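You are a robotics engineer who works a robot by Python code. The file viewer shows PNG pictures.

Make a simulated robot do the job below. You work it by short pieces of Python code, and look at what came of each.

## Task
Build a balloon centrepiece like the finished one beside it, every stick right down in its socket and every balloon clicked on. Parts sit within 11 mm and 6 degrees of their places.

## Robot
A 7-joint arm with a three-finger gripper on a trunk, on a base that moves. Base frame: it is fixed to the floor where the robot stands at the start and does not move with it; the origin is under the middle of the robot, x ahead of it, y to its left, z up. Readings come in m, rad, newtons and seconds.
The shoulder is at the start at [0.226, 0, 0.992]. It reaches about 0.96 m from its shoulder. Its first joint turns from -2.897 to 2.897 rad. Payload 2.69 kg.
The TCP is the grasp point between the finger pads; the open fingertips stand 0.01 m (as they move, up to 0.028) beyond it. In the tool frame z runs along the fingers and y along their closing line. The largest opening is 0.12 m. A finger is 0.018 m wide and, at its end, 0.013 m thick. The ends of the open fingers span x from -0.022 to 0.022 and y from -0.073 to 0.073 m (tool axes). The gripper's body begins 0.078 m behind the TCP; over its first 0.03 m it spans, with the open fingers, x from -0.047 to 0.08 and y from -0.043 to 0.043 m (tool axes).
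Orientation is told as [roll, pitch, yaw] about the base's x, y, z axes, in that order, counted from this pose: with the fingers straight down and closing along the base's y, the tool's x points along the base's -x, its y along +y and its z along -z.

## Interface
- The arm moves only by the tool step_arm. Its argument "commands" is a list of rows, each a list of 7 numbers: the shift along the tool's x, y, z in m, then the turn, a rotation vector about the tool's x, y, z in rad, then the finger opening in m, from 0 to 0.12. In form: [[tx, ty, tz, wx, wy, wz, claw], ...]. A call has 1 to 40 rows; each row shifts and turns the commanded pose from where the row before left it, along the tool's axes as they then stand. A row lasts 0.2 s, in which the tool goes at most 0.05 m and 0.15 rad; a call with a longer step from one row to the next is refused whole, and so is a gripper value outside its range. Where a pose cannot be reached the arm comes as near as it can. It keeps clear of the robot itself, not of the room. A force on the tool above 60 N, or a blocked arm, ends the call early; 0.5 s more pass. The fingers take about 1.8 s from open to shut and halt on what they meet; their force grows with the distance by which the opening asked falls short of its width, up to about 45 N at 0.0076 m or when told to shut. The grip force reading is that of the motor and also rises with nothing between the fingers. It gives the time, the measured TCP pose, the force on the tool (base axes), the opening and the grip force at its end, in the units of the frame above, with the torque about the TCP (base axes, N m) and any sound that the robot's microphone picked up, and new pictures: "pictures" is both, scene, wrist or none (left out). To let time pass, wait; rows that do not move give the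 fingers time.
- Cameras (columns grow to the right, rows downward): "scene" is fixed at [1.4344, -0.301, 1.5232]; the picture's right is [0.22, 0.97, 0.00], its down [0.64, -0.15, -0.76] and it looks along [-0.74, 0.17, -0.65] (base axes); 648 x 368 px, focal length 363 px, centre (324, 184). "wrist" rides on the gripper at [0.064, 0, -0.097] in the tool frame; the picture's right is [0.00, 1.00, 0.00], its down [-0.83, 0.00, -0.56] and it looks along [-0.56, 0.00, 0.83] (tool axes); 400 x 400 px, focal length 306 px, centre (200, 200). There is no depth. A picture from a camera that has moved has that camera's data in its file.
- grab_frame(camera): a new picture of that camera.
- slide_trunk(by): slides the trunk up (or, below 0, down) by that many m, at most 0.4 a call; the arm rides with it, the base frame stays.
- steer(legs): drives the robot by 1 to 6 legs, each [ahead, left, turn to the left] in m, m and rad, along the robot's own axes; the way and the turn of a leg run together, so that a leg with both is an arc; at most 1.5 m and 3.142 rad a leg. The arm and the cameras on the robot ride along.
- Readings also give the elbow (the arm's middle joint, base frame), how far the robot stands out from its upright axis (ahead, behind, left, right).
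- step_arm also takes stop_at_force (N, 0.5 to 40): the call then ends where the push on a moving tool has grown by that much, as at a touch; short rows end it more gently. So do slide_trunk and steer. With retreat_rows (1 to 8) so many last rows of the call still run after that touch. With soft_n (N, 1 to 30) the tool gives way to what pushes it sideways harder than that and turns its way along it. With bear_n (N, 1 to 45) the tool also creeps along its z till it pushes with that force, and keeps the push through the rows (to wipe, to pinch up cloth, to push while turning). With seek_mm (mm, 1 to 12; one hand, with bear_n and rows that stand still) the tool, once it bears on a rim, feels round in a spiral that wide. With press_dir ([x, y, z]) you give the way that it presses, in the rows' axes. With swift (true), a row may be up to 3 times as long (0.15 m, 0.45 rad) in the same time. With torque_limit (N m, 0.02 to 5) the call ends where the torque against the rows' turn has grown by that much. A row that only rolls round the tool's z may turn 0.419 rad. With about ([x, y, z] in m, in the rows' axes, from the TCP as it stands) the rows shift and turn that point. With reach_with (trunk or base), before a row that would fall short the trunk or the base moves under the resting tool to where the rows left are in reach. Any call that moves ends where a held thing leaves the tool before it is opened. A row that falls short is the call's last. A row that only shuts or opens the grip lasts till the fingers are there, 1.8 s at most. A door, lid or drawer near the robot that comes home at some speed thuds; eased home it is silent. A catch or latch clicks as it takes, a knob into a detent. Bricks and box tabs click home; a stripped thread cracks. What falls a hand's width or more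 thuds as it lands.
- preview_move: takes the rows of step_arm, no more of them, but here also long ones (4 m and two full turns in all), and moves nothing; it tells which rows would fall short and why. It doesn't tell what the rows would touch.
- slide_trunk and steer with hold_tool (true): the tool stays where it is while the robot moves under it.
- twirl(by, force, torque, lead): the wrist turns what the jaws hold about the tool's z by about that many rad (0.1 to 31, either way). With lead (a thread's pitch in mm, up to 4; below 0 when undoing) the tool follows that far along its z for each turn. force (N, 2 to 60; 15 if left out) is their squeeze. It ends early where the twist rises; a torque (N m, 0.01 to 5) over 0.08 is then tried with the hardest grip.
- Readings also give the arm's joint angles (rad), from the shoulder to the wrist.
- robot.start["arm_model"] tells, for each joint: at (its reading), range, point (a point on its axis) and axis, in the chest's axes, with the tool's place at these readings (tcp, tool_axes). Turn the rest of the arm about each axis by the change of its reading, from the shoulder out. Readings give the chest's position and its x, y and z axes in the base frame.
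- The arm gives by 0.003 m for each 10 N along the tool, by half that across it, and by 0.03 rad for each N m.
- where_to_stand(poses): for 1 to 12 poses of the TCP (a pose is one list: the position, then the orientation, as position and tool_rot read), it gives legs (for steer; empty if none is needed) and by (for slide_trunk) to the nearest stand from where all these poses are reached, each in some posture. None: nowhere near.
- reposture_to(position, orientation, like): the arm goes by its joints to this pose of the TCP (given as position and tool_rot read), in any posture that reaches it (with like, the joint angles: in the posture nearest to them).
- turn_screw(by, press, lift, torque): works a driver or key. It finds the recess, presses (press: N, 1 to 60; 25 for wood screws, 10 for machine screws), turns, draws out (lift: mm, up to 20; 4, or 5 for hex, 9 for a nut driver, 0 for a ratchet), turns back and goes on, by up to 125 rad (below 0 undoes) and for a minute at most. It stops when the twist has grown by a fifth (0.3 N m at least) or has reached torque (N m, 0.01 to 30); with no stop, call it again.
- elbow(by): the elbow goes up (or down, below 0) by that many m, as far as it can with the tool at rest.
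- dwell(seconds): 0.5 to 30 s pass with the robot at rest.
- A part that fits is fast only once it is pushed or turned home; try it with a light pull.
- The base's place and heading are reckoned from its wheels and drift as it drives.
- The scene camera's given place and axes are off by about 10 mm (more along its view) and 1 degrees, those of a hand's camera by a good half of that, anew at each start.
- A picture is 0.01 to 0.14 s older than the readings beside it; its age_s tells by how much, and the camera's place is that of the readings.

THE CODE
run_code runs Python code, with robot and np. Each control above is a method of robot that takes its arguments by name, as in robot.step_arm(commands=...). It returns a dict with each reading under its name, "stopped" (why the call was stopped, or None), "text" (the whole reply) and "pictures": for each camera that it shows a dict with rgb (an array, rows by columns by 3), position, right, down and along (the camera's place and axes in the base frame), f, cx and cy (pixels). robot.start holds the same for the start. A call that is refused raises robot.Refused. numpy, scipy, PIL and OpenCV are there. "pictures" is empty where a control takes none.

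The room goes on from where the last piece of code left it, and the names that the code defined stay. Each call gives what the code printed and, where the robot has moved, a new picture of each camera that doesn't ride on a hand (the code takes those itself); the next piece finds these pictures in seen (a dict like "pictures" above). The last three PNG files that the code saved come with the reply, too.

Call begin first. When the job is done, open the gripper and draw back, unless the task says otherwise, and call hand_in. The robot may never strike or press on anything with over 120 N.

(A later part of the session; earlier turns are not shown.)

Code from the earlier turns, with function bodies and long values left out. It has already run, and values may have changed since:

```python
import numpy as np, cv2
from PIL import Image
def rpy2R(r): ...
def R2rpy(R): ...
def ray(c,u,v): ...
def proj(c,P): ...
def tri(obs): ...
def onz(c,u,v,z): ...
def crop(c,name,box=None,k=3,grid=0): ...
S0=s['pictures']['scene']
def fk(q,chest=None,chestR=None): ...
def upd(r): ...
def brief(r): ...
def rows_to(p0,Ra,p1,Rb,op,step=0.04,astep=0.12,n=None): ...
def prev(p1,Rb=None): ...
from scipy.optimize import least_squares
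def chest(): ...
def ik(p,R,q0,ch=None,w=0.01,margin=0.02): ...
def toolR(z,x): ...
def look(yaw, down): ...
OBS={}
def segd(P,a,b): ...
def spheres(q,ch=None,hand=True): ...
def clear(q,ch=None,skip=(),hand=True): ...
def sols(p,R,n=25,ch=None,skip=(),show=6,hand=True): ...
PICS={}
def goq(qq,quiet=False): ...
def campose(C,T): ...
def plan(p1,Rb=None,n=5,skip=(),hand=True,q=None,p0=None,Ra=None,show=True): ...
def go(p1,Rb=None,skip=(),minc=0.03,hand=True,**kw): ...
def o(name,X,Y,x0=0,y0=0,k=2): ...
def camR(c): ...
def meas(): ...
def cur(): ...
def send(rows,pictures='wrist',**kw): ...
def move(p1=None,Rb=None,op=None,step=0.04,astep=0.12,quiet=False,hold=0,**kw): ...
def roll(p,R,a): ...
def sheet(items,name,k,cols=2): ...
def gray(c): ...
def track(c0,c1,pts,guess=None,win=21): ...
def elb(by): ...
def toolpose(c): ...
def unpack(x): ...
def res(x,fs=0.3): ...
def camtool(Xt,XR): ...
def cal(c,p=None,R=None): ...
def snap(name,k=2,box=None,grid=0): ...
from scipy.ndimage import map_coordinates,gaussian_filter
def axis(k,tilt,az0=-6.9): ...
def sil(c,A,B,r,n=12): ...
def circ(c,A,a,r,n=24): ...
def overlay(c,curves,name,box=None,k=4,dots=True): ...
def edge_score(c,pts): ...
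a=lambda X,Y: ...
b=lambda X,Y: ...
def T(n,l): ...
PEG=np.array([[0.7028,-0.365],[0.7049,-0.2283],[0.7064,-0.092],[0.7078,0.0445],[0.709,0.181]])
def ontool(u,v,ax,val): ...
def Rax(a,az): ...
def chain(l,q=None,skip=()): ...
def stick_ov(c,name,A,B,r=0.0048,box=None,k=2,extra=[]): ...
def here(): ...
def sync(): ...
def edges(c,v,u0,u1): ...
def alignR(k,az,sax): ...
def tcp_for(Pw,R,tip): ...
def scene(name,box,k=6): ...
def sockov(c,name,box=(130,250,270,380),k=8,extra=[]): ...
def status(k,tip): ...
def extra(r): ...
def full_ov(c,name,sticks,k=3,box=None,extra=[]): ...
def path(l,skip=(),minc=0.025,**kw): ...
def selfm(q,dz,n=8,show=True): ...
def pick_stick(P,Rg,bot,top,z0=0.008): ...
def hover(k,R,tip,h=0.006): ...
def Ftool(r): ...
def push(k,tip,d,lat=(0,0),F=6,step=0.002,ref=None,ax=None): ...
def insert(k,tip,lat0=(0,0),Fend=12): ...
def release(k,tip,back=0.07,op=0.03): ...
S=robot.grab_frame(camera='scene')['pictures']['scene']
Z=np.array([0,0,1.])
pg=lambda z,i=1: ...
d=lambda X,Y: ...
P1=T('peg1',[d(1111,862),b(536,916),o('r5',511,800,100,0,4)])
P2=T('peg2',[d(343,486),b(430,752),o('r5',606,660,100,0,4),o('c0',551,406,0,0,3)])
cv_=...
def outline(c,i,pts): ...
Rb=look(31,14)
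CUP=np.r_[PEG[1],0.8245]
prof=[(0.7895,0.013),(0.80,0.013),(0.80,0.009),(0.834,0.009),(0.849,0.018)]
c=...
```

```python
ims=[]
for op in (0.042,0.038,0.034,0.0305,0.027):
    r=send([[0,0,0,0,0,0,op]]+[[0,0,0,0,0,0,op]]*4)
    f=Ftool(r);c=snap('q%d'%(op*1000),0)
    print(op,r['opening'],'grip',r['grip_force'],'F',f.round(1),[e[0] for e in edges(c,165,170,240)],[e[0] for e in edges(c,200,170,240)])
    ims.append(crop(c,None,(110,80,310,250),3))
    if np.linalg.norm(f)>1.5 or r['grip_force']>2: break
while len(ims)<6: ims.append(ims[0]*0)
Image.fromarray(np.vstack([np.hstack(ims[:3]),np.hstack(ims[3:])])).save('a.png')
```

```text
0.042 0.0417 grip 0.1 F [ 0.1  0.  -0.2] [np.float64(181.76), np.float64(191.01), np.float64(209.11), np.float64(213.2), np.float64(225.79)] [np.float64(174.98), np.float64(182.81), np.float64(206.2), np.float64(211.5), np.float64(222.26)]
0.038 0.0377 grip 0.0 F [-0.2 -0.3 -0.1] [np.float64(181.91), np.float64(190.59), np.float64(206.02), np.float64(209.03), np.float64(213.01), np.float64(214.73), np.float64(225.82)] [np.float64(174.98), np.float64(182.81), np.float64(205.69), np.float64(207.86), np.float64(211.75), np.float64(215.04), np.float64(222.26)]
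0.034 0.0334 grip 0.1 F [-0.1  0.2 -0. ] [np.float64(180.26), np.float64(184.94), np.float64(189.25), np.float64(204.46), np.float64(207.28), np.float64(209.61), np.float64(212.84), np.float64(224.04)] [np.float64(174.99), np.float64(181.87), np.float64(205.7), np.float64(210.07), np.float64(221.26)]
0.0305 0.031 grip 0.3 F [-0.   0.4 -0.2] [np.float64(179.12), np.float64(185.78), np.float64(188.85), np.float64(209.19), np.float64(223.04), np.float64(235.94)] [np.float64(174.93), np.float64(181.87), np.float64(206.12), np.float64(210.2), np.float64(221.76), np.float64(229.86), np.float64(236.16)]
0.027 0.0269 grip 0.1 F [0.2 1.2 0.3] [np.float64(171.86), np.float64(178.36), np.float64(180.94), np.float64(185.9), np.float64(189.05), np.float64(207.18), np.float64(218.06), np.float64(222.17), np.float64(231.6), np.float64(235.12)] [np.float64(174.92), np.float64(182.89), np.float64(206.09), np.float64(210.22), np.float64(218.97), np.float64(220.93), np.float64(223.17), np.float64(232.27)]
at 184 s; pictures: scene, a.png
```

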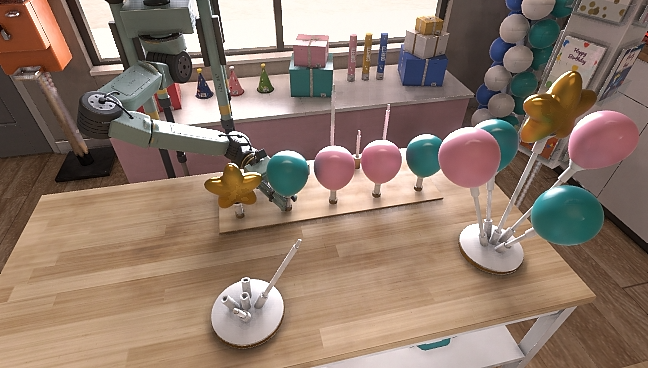

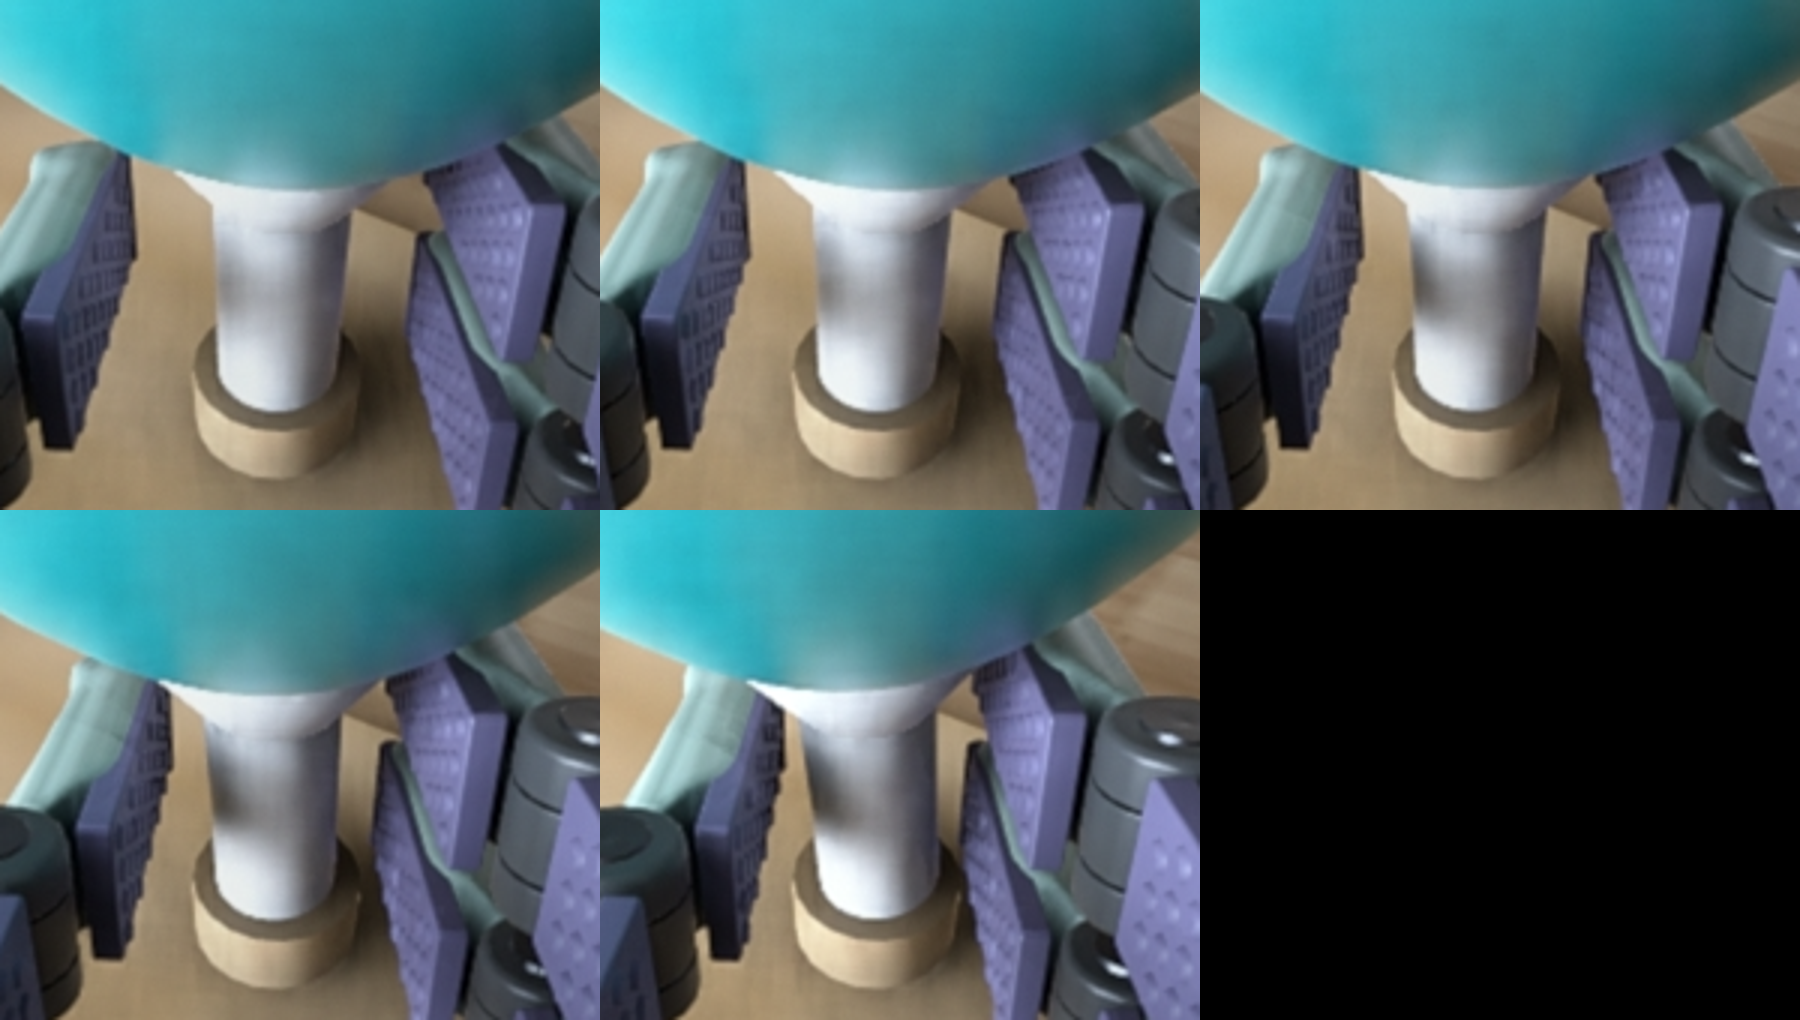

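```python
r=send([[0,0,0,0,0,0,0.04]]*3)
p,R=here();e=R.T@(np.r_[PEG[1],0.8195]-p);print(e)
pc,Rc=cur()
r=move(pc+R@(e-np.array([0,-0.002+0.0004,0.013])),Rc,step=0.002,hold=4,stop_at_force=3)
c=snap('q0',0);print(c['tR'].T@(np.r_[PEG[1],0.8195]-c['tp']))
ims=[overlay(c,[circ(c,pg(z,1),Z,r_,40) for z,r_ in prof[:4]],None,(110,80,310,250),4)]
r=send([[0,0,0,0,0,0,0.028]]*3);print(r['opening'],r['grip_force'],Ftool(r))
ims.append(crop(snap('q1',0),None,(110,80,310,250),4))
Image.fromarray(np.hstack(ims)).save('a.png')
```

```text
[-0.0028  0.0009  0.0132]
t 186.4 p [0.6936, -0.2372, 0.8237] rot [0.007, 1.324, -2.596] F [0.1, 0.4, 0.0] T [0.02, 0.0, -0.02] op 0.0401 g 0.1 
   q [0.475, 1.656, -2.077, 2.22, -0.169, -1.155, -1.182] elb [0.5235, -0.6795, 1.0448] trunk [-0.611, 0.003] stop None {}
   err mm/mrad [array([-1.7,  2.2, -1.2]), array([-2.7,  1.2, -2.2]), array([-1.4,  0.5, -0.6])]
[-0.001  -0.0007  0.0144]
0.0277 0.0 [ 0.0113 -0.2418  0.0021]
at 187 s; pictures: scene, a.png
```

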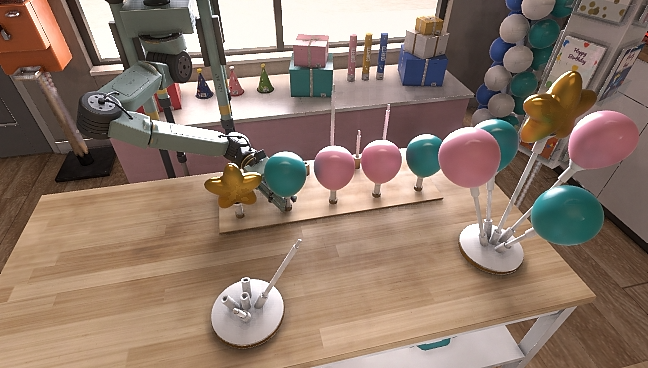

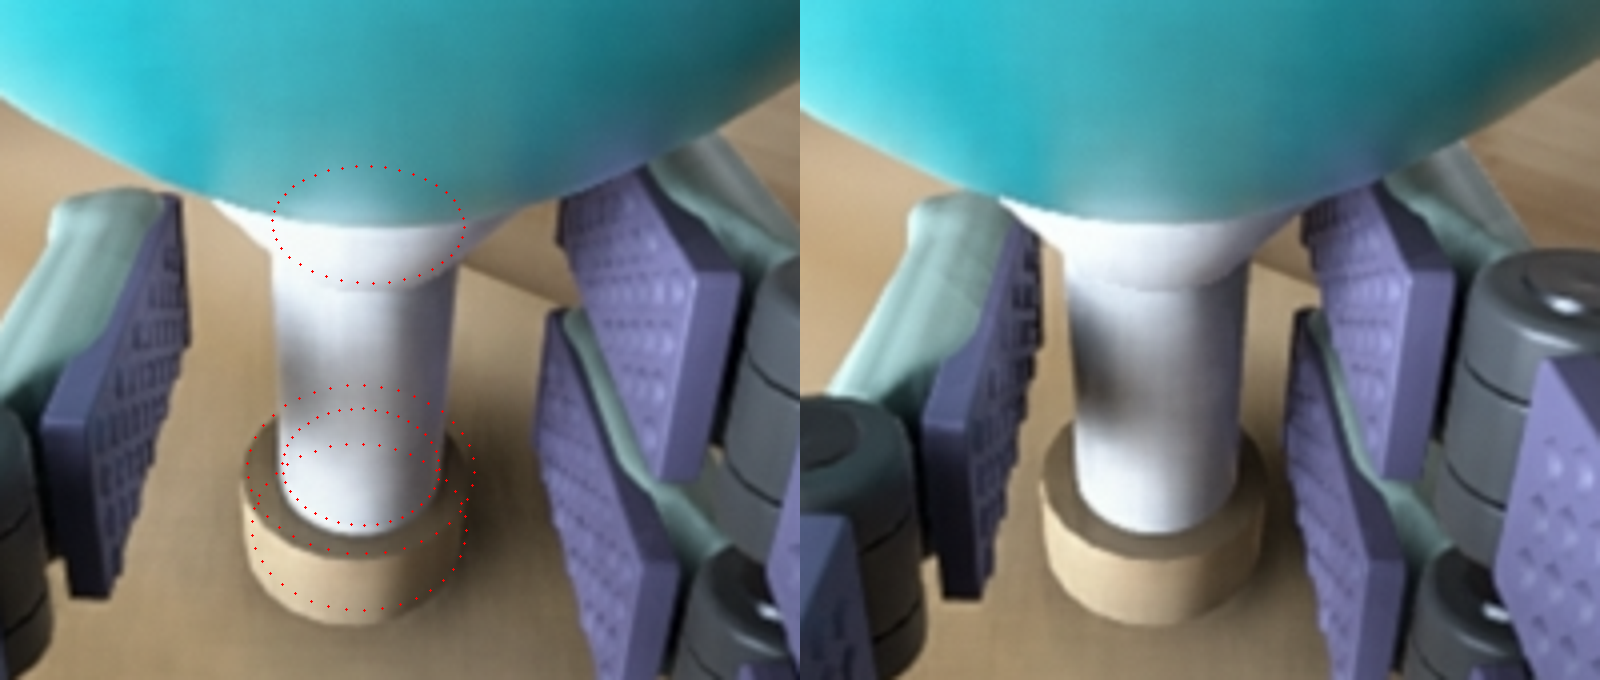

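```python
r=send([[0,0,0,0,0,0,0.036]]*2)
pc,Rc=cur()
r=move(pc+np.array([0,0,-0.003])+Rc[:,1]*0.0005,Rc,step=0.001,hold=4,stop_at_force=3)
c=snap('q0',0);print(c['tR'].T@(np.r_[PEG[1],0.8195]-c['tp']))
ims=[overlay(c,[circ(c,pg(z,1),Z,r_,40) for z,r_ in prof[:4]],None,(110,80,310,250),3)]
for op in(0.0255,0.0215):
    r=send([[0,0,0,0,0,0,op]]*4);print(r['opening'],r['grip_force'],Ftool(r),r['wrist_torque'])
    ims.append(crop(snap('q1',0),None,(110,80,310,250),3))
    if np.linalg.norm(Ftool(r))>4: break
Image.fromarray(np.hstack(ims)).save('a.png')
```

```text
t 190.0 p [0.6938, -0.2383, 0.8205] rot [0.007, 1.324, -2.596] F [-0.7, 0.3, 0.4] T [-0.01, 0.01, 0.02] op 0.0361 g 0.0 
   q [0.475, 1.648, -2.084, 2.213, -0.18, -1.155, -1.18] elb [0.5272, -0.6749, 1.0402] trunk [-0.611, 0.003] stop None {}
   err mm/mrad [array([-1.7,  1.6, -1.4]), array([-2.7,  1.2, -2.2]), array([-0.9,  0.7, -1.8])]
[ 0.0025 -0.0015  0.0134]
0.0249 0.2 [-0.1517  0.0771 -0.0695] [0.0, 0.04, -0.01]
0.0211 0.2 [-0.2042  0.312  -0.1534] [-0.02, -0.02, -0.03]
at 192 s; pictures: scene, a.png
```

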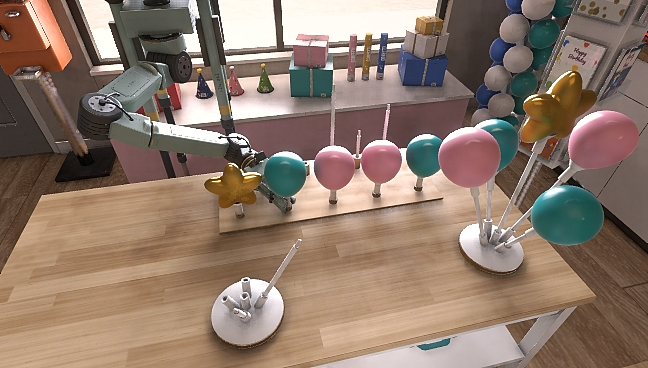

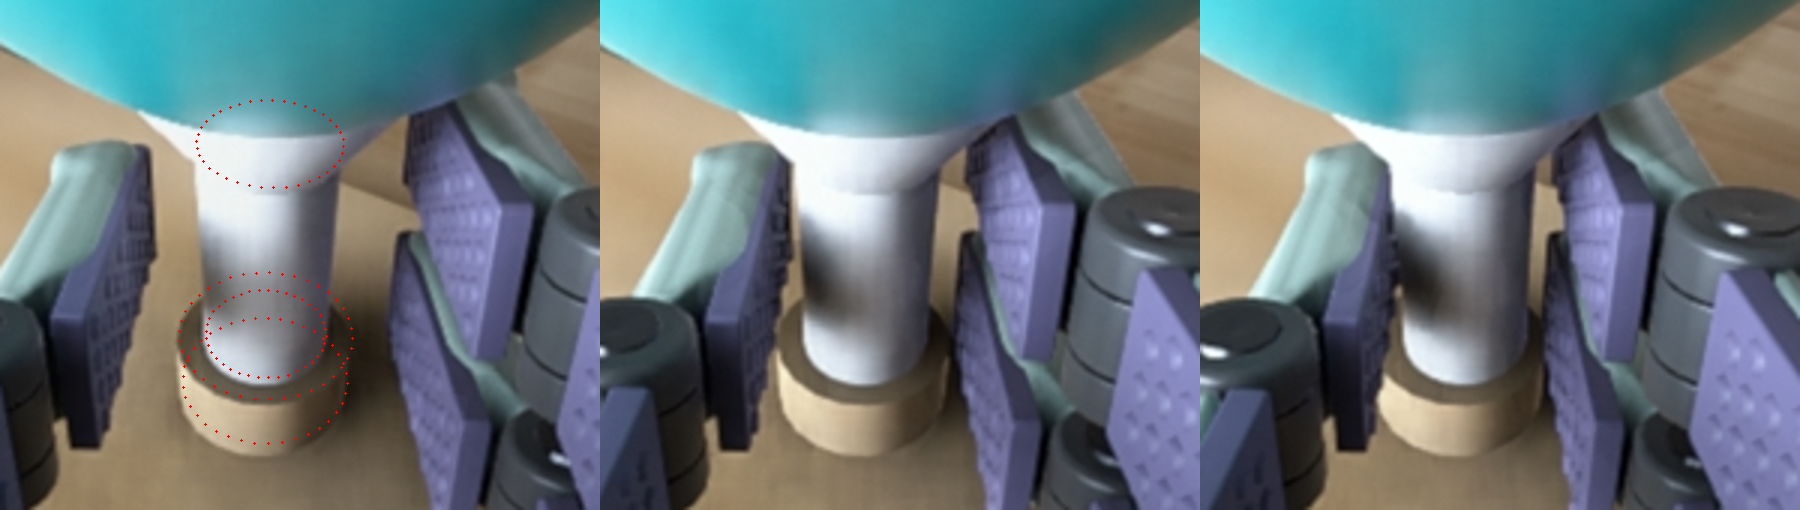

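```python
ims=[]
r=send([[0,0,0,0,0,0,0.018]]*5);print(r['opening'],r['grip_force'],Ftool(r),r['wrist_torque'])
ims.append(crop(snap('q1',0),None,(110,80,310,250),4))
Image.fromarray(np.hstack(ims)).save('a.png')
```

```text
0.0211 13.6 [ 0.1043  1.6846 -0.0521] [-0.05, -0.01, 0.0]
at 194 s; pictures: scene, a.png
```

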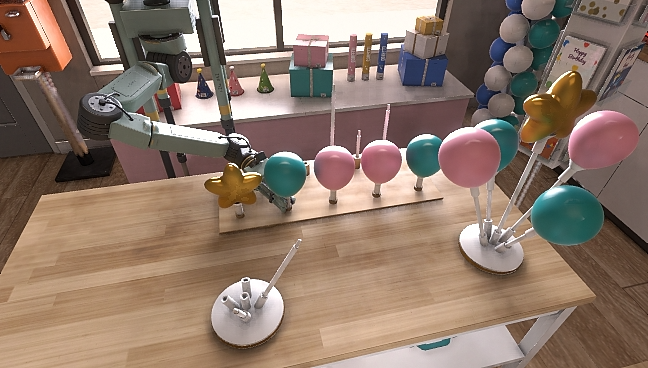

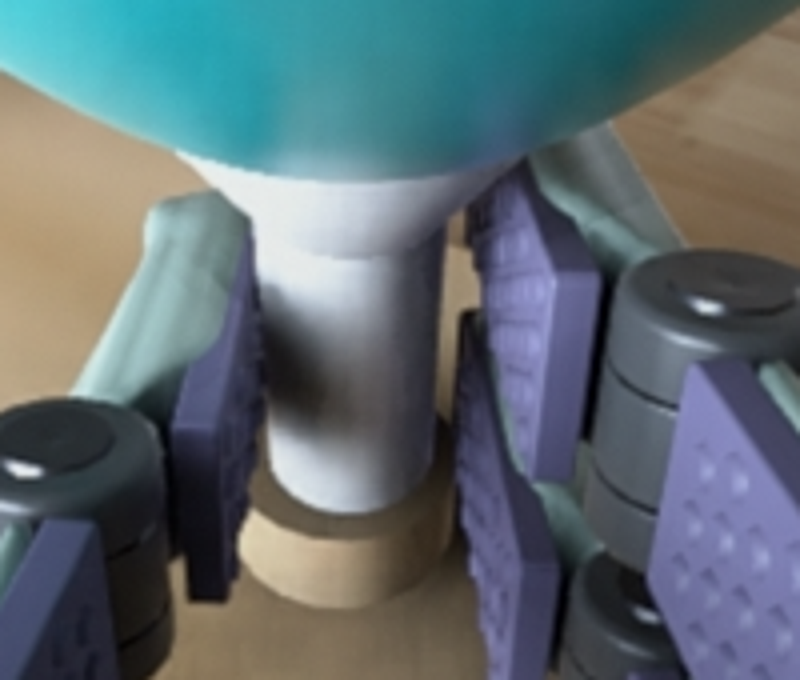

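```python
ims=[]
for dz in(0.009,0.009,0.017):
    pc,Rc=cur()
    r=move(pc+np.array([0,0,dz]),Rc,step=0.002,hold=4,stop_at_force=10,quiet=True)
    print(r['opening'],r['grip_force'],Ftool(r),r['stopped'],here()[0])
    ims.append(crop(snap('q2',0),None,(110,80,310,280),3))
    if r['stopped']: break
Image.fromarray(np.hstack(ims)).save('a.png');scene('sc',(230,115,340,225),6);
```

```text
0.0211 13.5 [-6.6187 -1.1595  1.7352] None [ 0.6953 -0.239   0.8287]
0.0211 15.1 [-7.0392 -0.3935  1.476 ] None [ 0.695  -0.2388  0.8372]
0.0222 18.9 [-7.0384 -1.0032  1.7399] None [ 0.694  -0.2382  0.8558]
at 200 s; pictures: scene, a.png, sc.png
```

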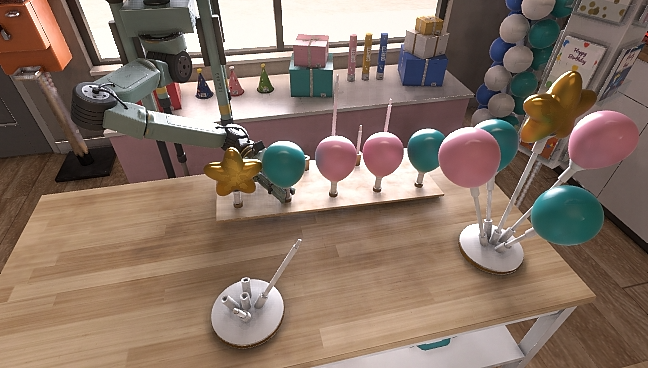

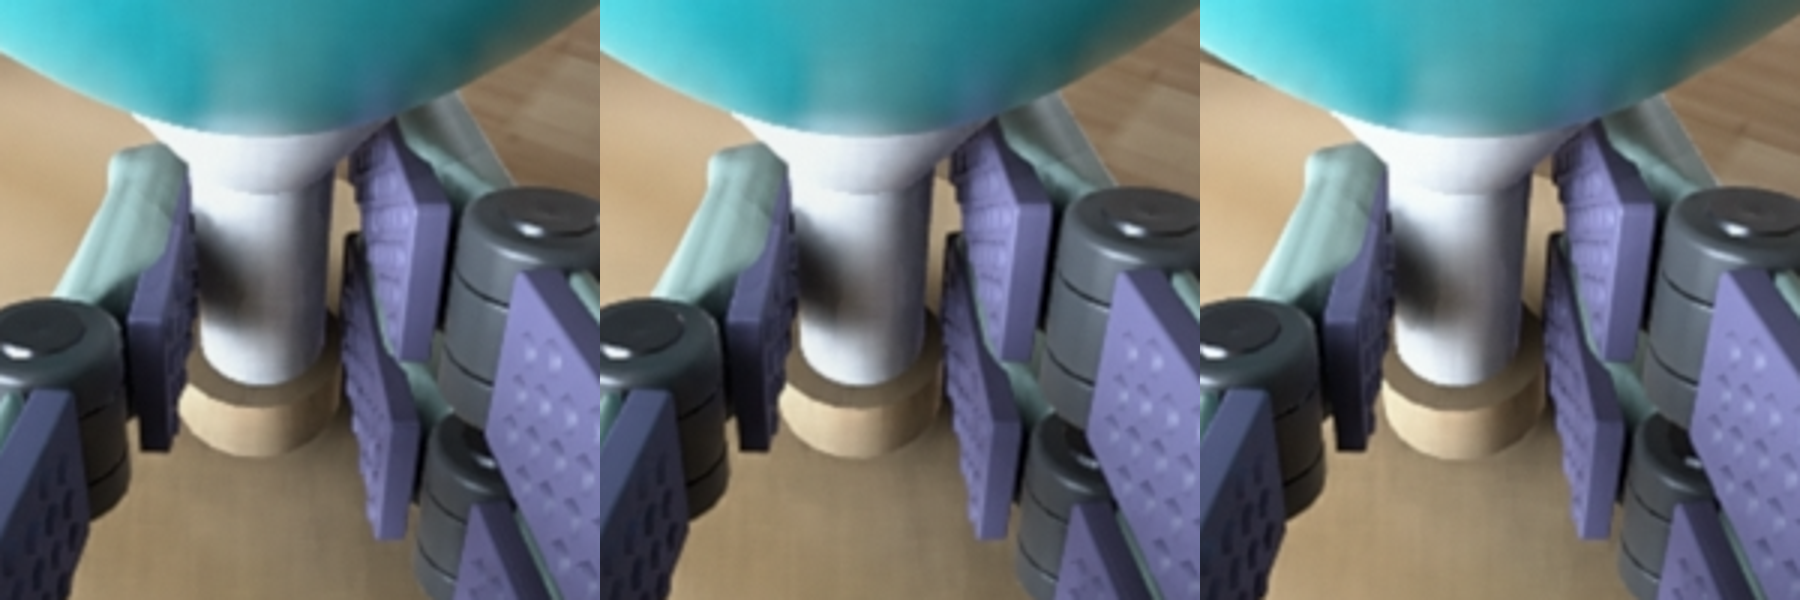

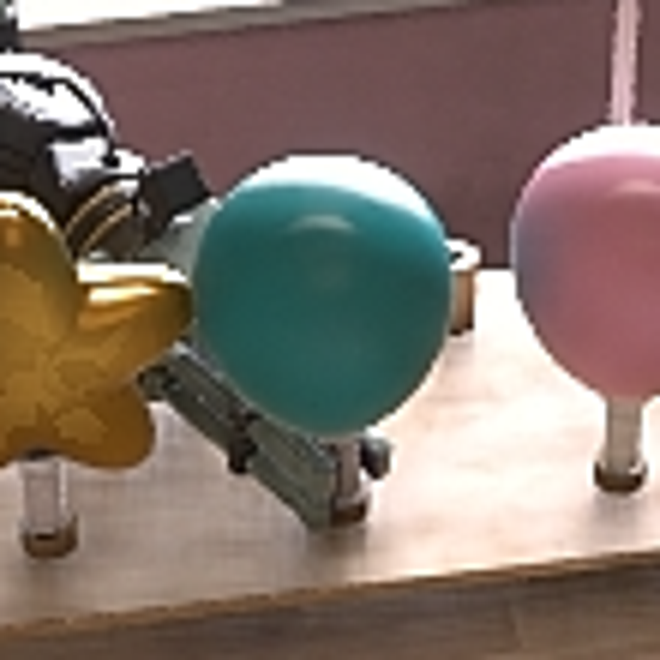

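```python
for dz in(-0.017,-0.009,-0.006,-0.003):
    pc,Rc=cur()
    r=move(pc+np.array([0,0,dz]),Rc,step=0.0015,hold=4,quiet=True)
    print(r['opening'],r['grip_force'],Ftool(r),r['stopped'],here()[0],[e for e in extra(r) if not e.startswith('mean force')])
    if Ftool(r)[0]>-1.5: break
crop(snap('q2',0),'a.png',(110,80,310,280),3);
```

```text
0.0217 16.6 [-6.8106 -0.8917  2.0778] None [ 0.6937 -0.24    0.8384] []
0.0212 14.5 [-5.8051  1.4844  1.6294] None [ 0.6942 -0.2393  0.8303] []
0.0212 14.2 [-5.9075  1.3014  1.251 ] None [ 0.6939 -0.2403  0.8239] []
0.0212 13.6 [-1.6678 -0.7262 -0.3099] None [ 0.6932 -0.2398  0.8233] []
at 210 s; pictures: scene, a.png
```

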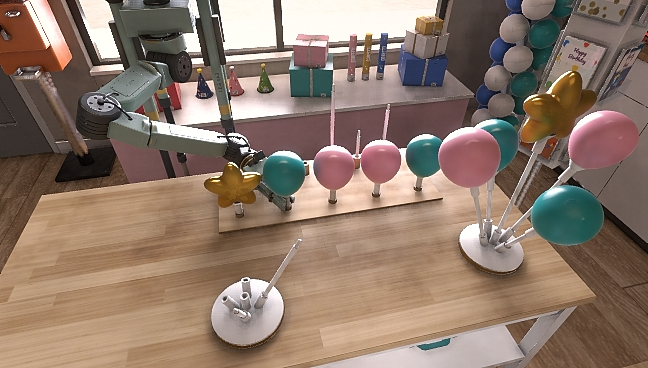

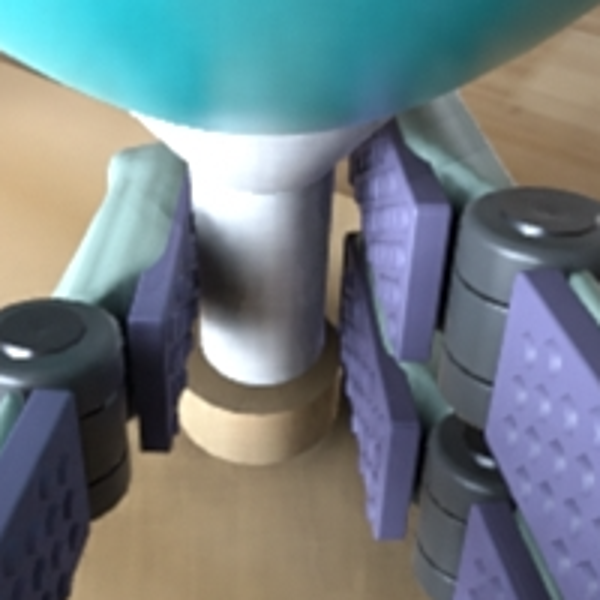

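```python
pc,Rc=cur()
r=move(pc+np.array([0,0,-0.0012]),Rc,step=0.001,hold=3,quiet=True);print(Ftool(r))
r=send([[0,0,0,0,0,0,0.028]]*4);print(r['opening'],r['grip_force'],Ftool(r))
c=snap('q0',0);print(c['tR'].T@(np.r_[PEG[1],0.8195]-c['tp']))
ims=[overlay(c,[circ(c,pg(z,1),Z,r_,40) for z,r_ in prof[:4]],None,(110,80,310,280),3)]
r=send([[0,0,0,0,0,0,0.0225]]*4);print(r['opening'],r['grip_force'],Ftool(r))
ims.append(crop(snap('q1',0),None,(110,80,310,280),3))
if r['grip_force']<1.5:
    pc,Rc=cur()
    r=move(pc+np.array([0,0,0.008]),Rc,step=0.0015,hold=4,stop_at_force=2,quiet=True);print(r['opening'],r['grip_force'],Ftool(r),r['stopped'],here()[0])
    ims.append(crop(snap('q2',0),None,(110,80,310,280),3))
Image.fromarray(np.hstack(ims)).save('a.png')
```

```text
[ 3.9752  0.9475 -2.8831]
0.0279 0.1 [-0.3446  0.0598  0.2295]
[ 0.0008 -0.0021  0.0158]
0.0226 0.3 [ 0.0857 -0.1679 -0.1103]
0.022 0.6 [ 0.011  -0.2073 -0.0794] None [ 0.6944 -0.2391  0.8275]
at 217 s; pictures: scene, a.png
```

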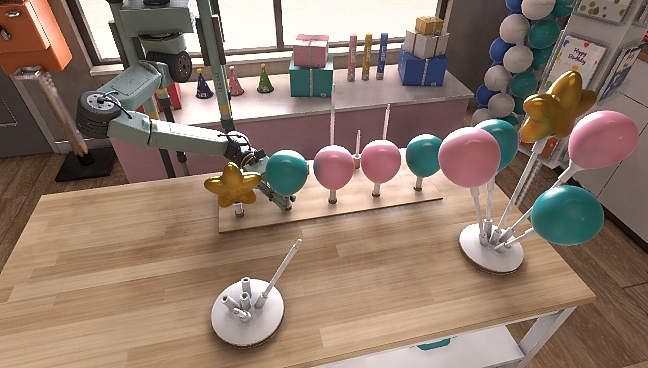

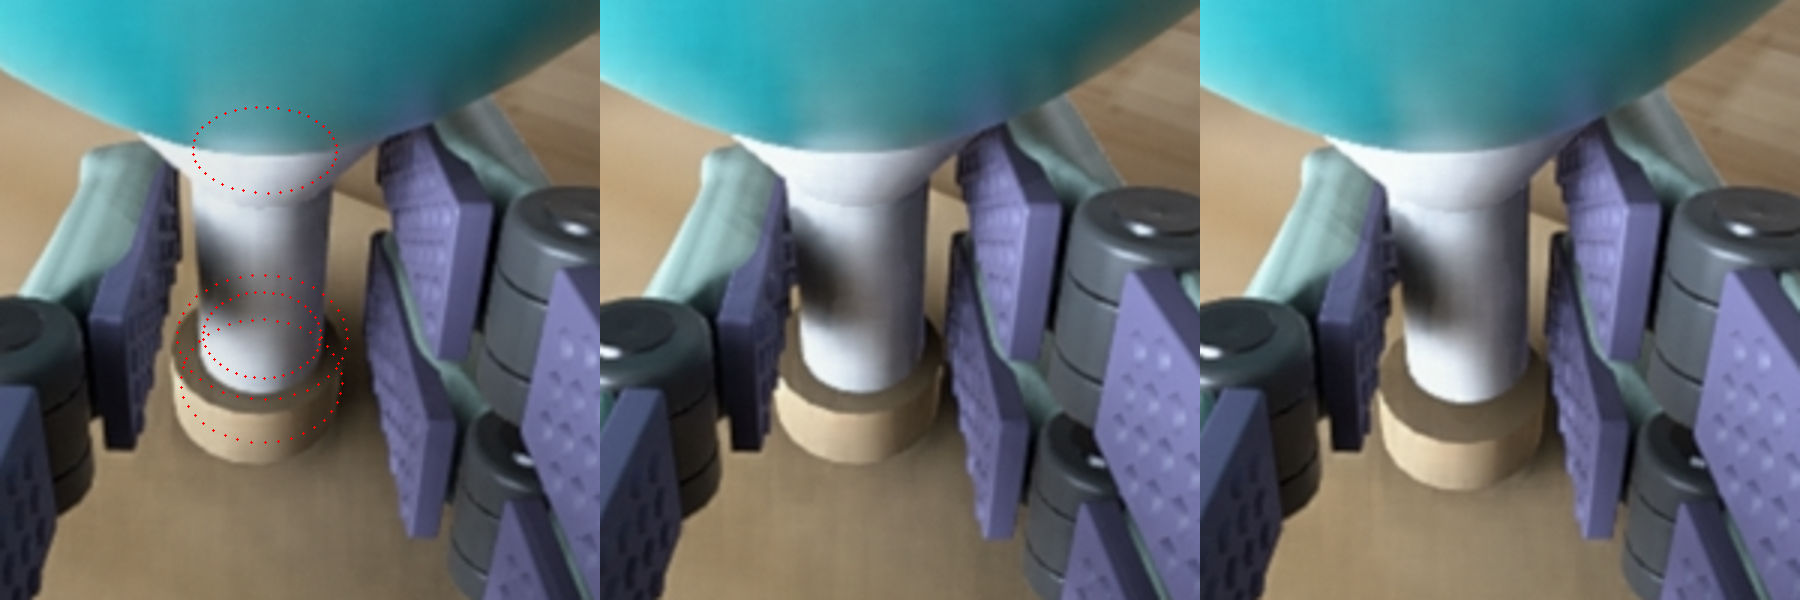

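```python
ims=[]
pc,Rc=cur()
r=move(pc+np.array([0,0,0.004]),Rc,step=0.0015,hold=4,stop_at_force=2,quiet=True);print(r['opening'],r['grip_force'],Ftool(r),r['stopped'],here()[0])
ims.append(crop(snap('q1',0),None,(110,80,310,280),3))
r=send([[0,0,0,0,0,0,0.019]]*5);print(r['opening'],r['grip_force'],Ftool(r))
ims.append(crop(snap('q2',0),None,(110,80,310,280),3))
pc,Rc=cur()
r=move(pc+np.array([0,0,0.006]),Rc,step=0.0015,hold=4,stop_at_force=2.5,quiet=True);print(r['opening'],r['grip_force'],Ftool(r),r['stopped'],here()[0])
ims.append(crop(snap('q3',0),None,(110,80,310,280),3))
Image.fromarray(np.hstack(ims)).save('a.png')
```

```text
0.0231 1.6 [-0.7246 -1.1864  0.3224] None [ 0.6944 -0.2396  0.8318]
0.0215 9.2 [ 0.1307 -2.8522  0.4447]
0.0209 6.7 [ 0.6204 -0.5556  0.0549] None [ 0.6946 -0.2392  0.839 ]
at 223 s; pictures: scene, a.png
```

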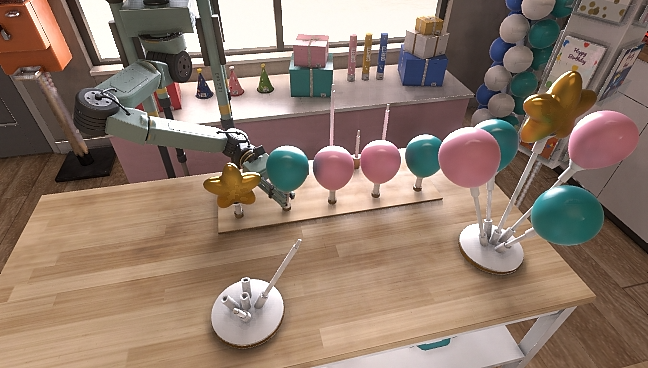

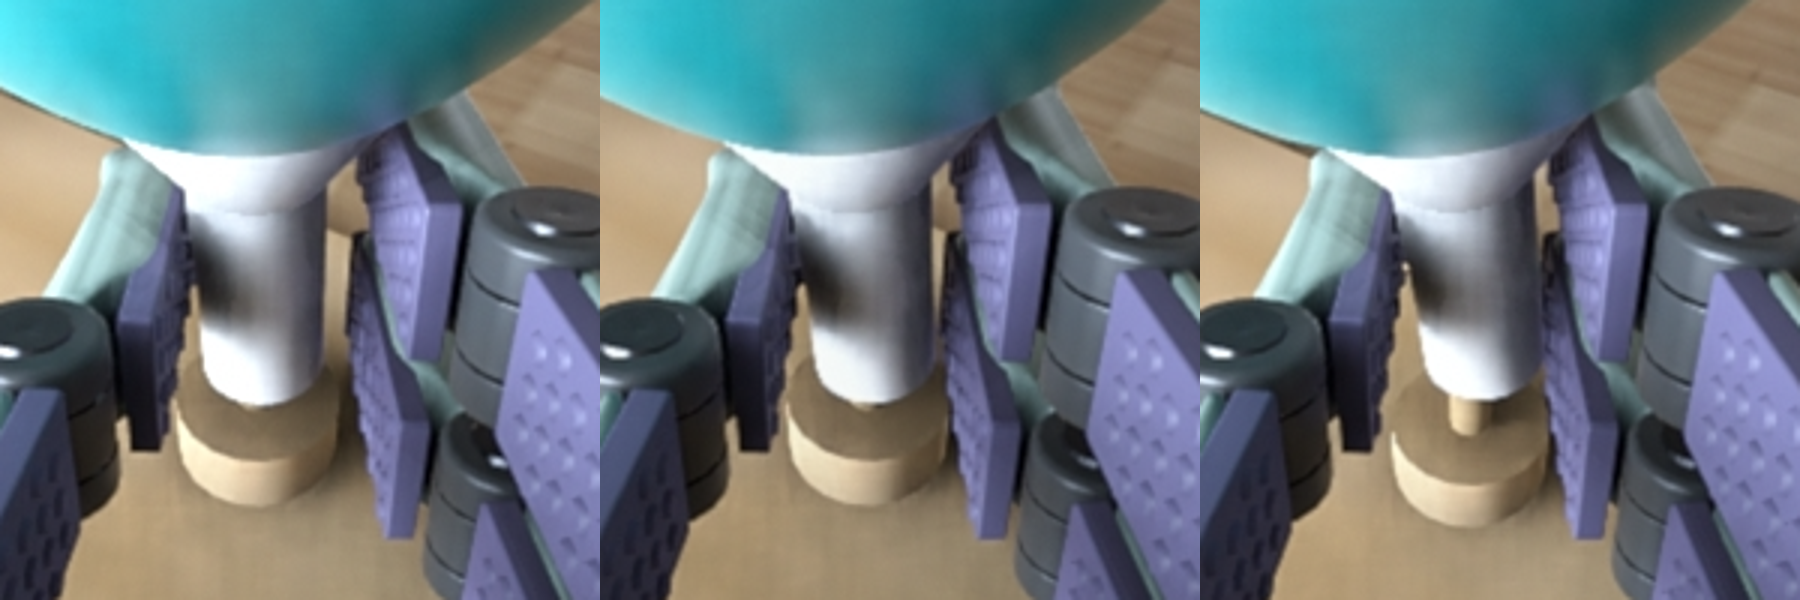

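```python
pc,Rc=cur()
r=move(pc+np.array([0,0,0.018]),Rc,step=0.002,hold=4,stop_at_force=2.5,quiet=True);print(r['opening'],r['grip_force'],Ftool(r),r['stopped'],here()[0])
ims=[crop(snap('q3',0),None,(110,60,310,300),4)]
if not r['stopped']:
    r=send([[0,0,0,0,0,0,0.0155]]*5);print(r['opening'],r['grip_force'],Ftool(r))
    ims.append(crop(snap('q4',0),None,(110,60,310,300),4))
Image.fromarray(np.hstack(ims)).save('a.png');scene('sc',(230,115,340,225),6);
```

```text
0.0209 6.1 [-0.1365 -0.197   0.1561] None [ 0.6956 -0.2385  0.8545]
0.0209 23.7 [ 0.1565 -0.3088  0.092 ]
at 227 s; pictures: scene, a.png, sc.png
```

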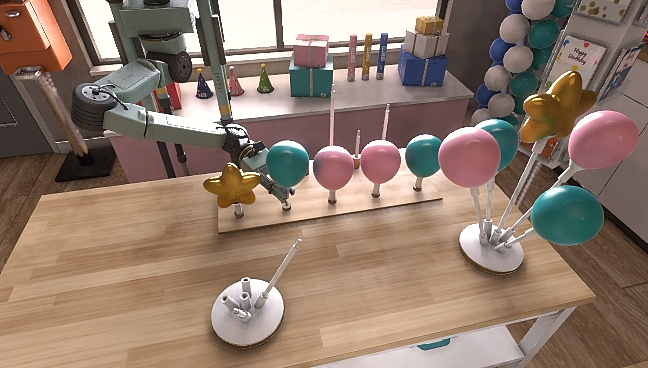

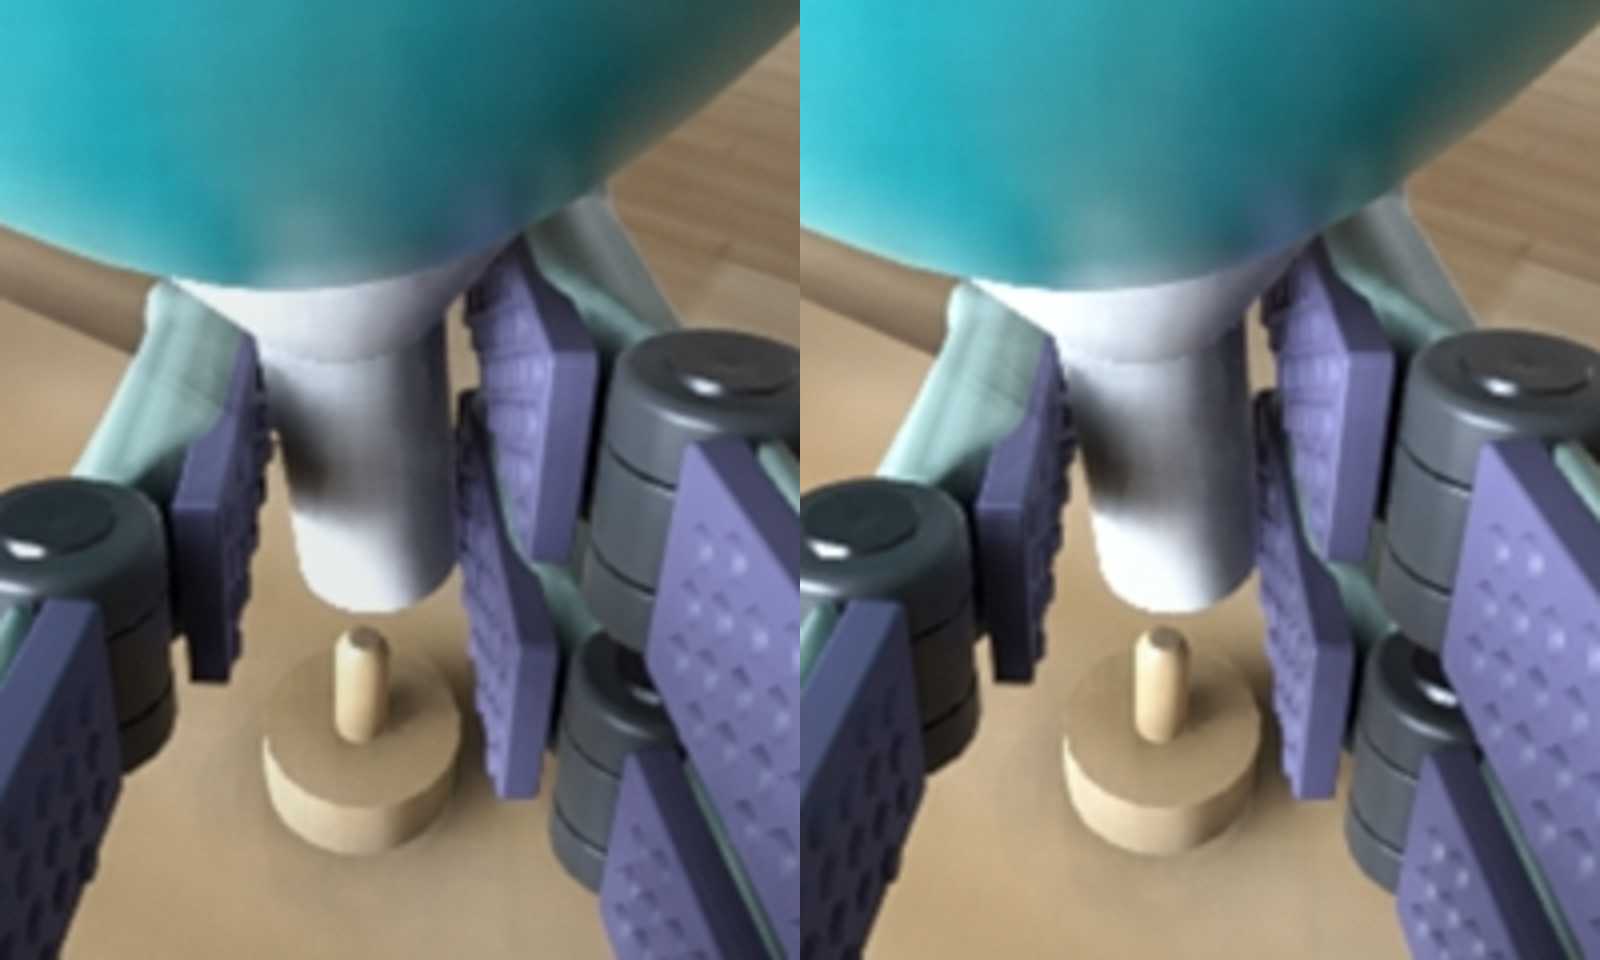

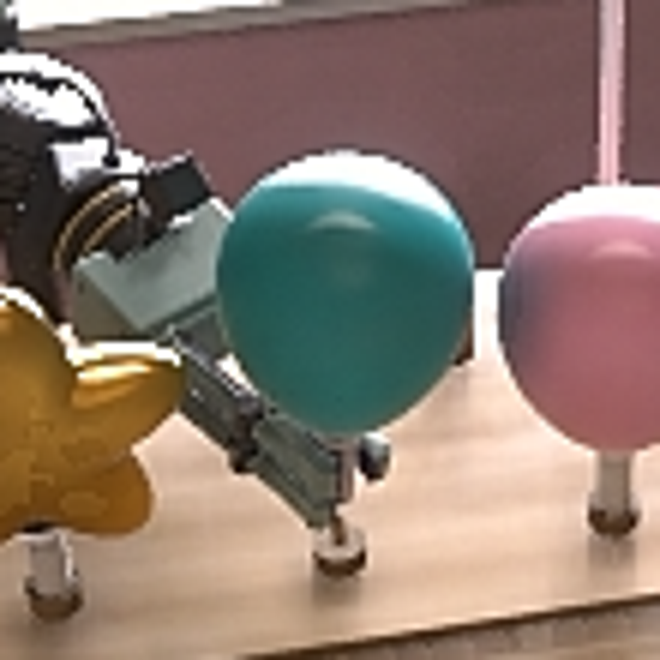

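```python
from scipy.interpolate import PchipInterpolator
def colscore(c,col):
    g=c['rgb'].astype(float)
    if col=='teal': return (g[...,1]+g[...,2])/2-g[...,0]-25
    return np.minimum(g[...,0]-g[...,1]-8,g[...,2]-g[...,1]+4)*2
def contour(c,col,seed):
    sc_=gaussian_filter(colscore(c,col),0.6);up=cv2.resize(sc_,(1600,1600),interpolation=cv2.INTER_LINEAR)
    m=(up>0).astype(np.uint8);n_,lab=cv2.connectedComponents(m);m=(lab==lab[int(seed[1]*4),int(seed[0]*4)]).astype(np.uint8)
    cs=max(cv2.findContours(m,cv2.RETR_EXTERNAL,cv2.CHAIN_APPROX_NONE)[0],key=len)[:,0,:]
    P=(cs+0.5)/4;return P[(P.min(1)>2)&(P.max(1)<398)]
HK=np.array([0.048,0.054,0.062,0.075,0.09,0.105,0.12,0.135,0.15,0.162,0.171])
RK=np.array([0.018,0.0255,0.034,0.044,0.0515,0.055,0.0555,0.053,0.045,0.032,0.008])
CUPP=dict(hj=0.034,rs=0.0093)
def rays(c,U):
    D=np.array(c['along'])+np.outer((U[:,0]-200)/c['f'],c['right'])+np.outer((U[:,1]-200)/c['f'],c['down']);return D/np.linalg.norm(D,axis=1)[:,None]
def sil_res(c,U,B,a,RK_):
    D=rays(c,U);o_=np.array(c['position']);t0=D@(B+0.09*a-o_)
    t=t0[:,None]+np.linspace(-0.08,0.08,161)[None];Q=o_-B+D[:,None,:]*t[...,None]
    h=Q@a;rho=np.linalg.norm(Q-h[...,None]*a,axis=2);f=PchipInterpolator(np.r_[0,CUPP['hj'],HK],np.r_[CUPP['rs'],CUPP['rs'],RK_]);hc=np.clip(h,0,HK[-1])
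    dd=(rho-f(hc))/np.sqrt(1+f(hc,1)**2)+np.abs(h-hc);i=dd.argmin(1);k=np.arange(len(U))
    return dd[k,i]/t[k,i]*c['f'],h[k,i]
REF=[]
for n,seed in [('c0',(290,60)),('c1',(210,40)),('c2',(200,40)),('c3',(200,40)),('r2',(290,130)),('r4',(285,180)),('g40',(145,90))]:
    U=contour(PICS[n],'teal',seed)[::12];e,h=sil_res(PICS[n],U,np.r_[PEG[1],0.7992],Z,RK);k=(np.abs(e)<7)&(h>0.05);REF.append((n,U[k]));print(n,len(U),k.sum(),np.median(e[k]).round(1))
def fr(x):
    a=np.array([x[0]*1e-3,x[1]*1e-3,1]);a/=np.linalg.norm(a);out=[]
    for j,(n,U) in enumerate(REF):
        c=dict(PICS[n]);c['position']=c['position']+x[13+3*j:16+3*j]*1e-3
        out.append(sil_res(c,U,np.r_[PEG[1],0.7992],a,RK+x[2:13]*1e-3)[0])
    return np.r_[np.concatenate(out),x[:2]/10,x[2:13]/3,x[13:]/0.4]
so=least_squares(fr,np.zeros(13+3*len(REF)),loss='cauchy',f_scale=0.7,diff_step=None,x_scale=1.0,max_nfev=25);print(so.x.round(1),np.median(np.abs(so.fun)))
RK=RK+so.x[2:13]*1e-3;print(RK)
crop(PICS['q4'],'a.png',(150,110,250,230),10);crop(PICS['c3'],'b.png',(150,120,250,240),10);
```

```text
c0 257 102 0.5
c1 88 41 -2.4
c2 94 51 -1.0
c3 136 84 -1.2
r2 101 72 1.3
r4 99 80 0.8
g40 119 74 1.3
[-4.5  4.7 -2.  -1.1 -1.4 -1.8 -1.8 -0.9 -0.4 -0.1  0.8  3.2  8.   1.5 -0.2 -1.3 -0.  -0.1 -0.5 -0.  -1.5  0.1  1.   0.1 -0.   1.6 -0.  -1.3  1.
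  0.  -2.4  1.9 -0.  -2.8] 0.24103426376466505
[0.016  0.0244 0.0326 0.0422 0.0497 0.0541 0.0551 0.0529 0.0458 0.0352 0.016 ]
at 227 s; pictures: a.png, b.png
```

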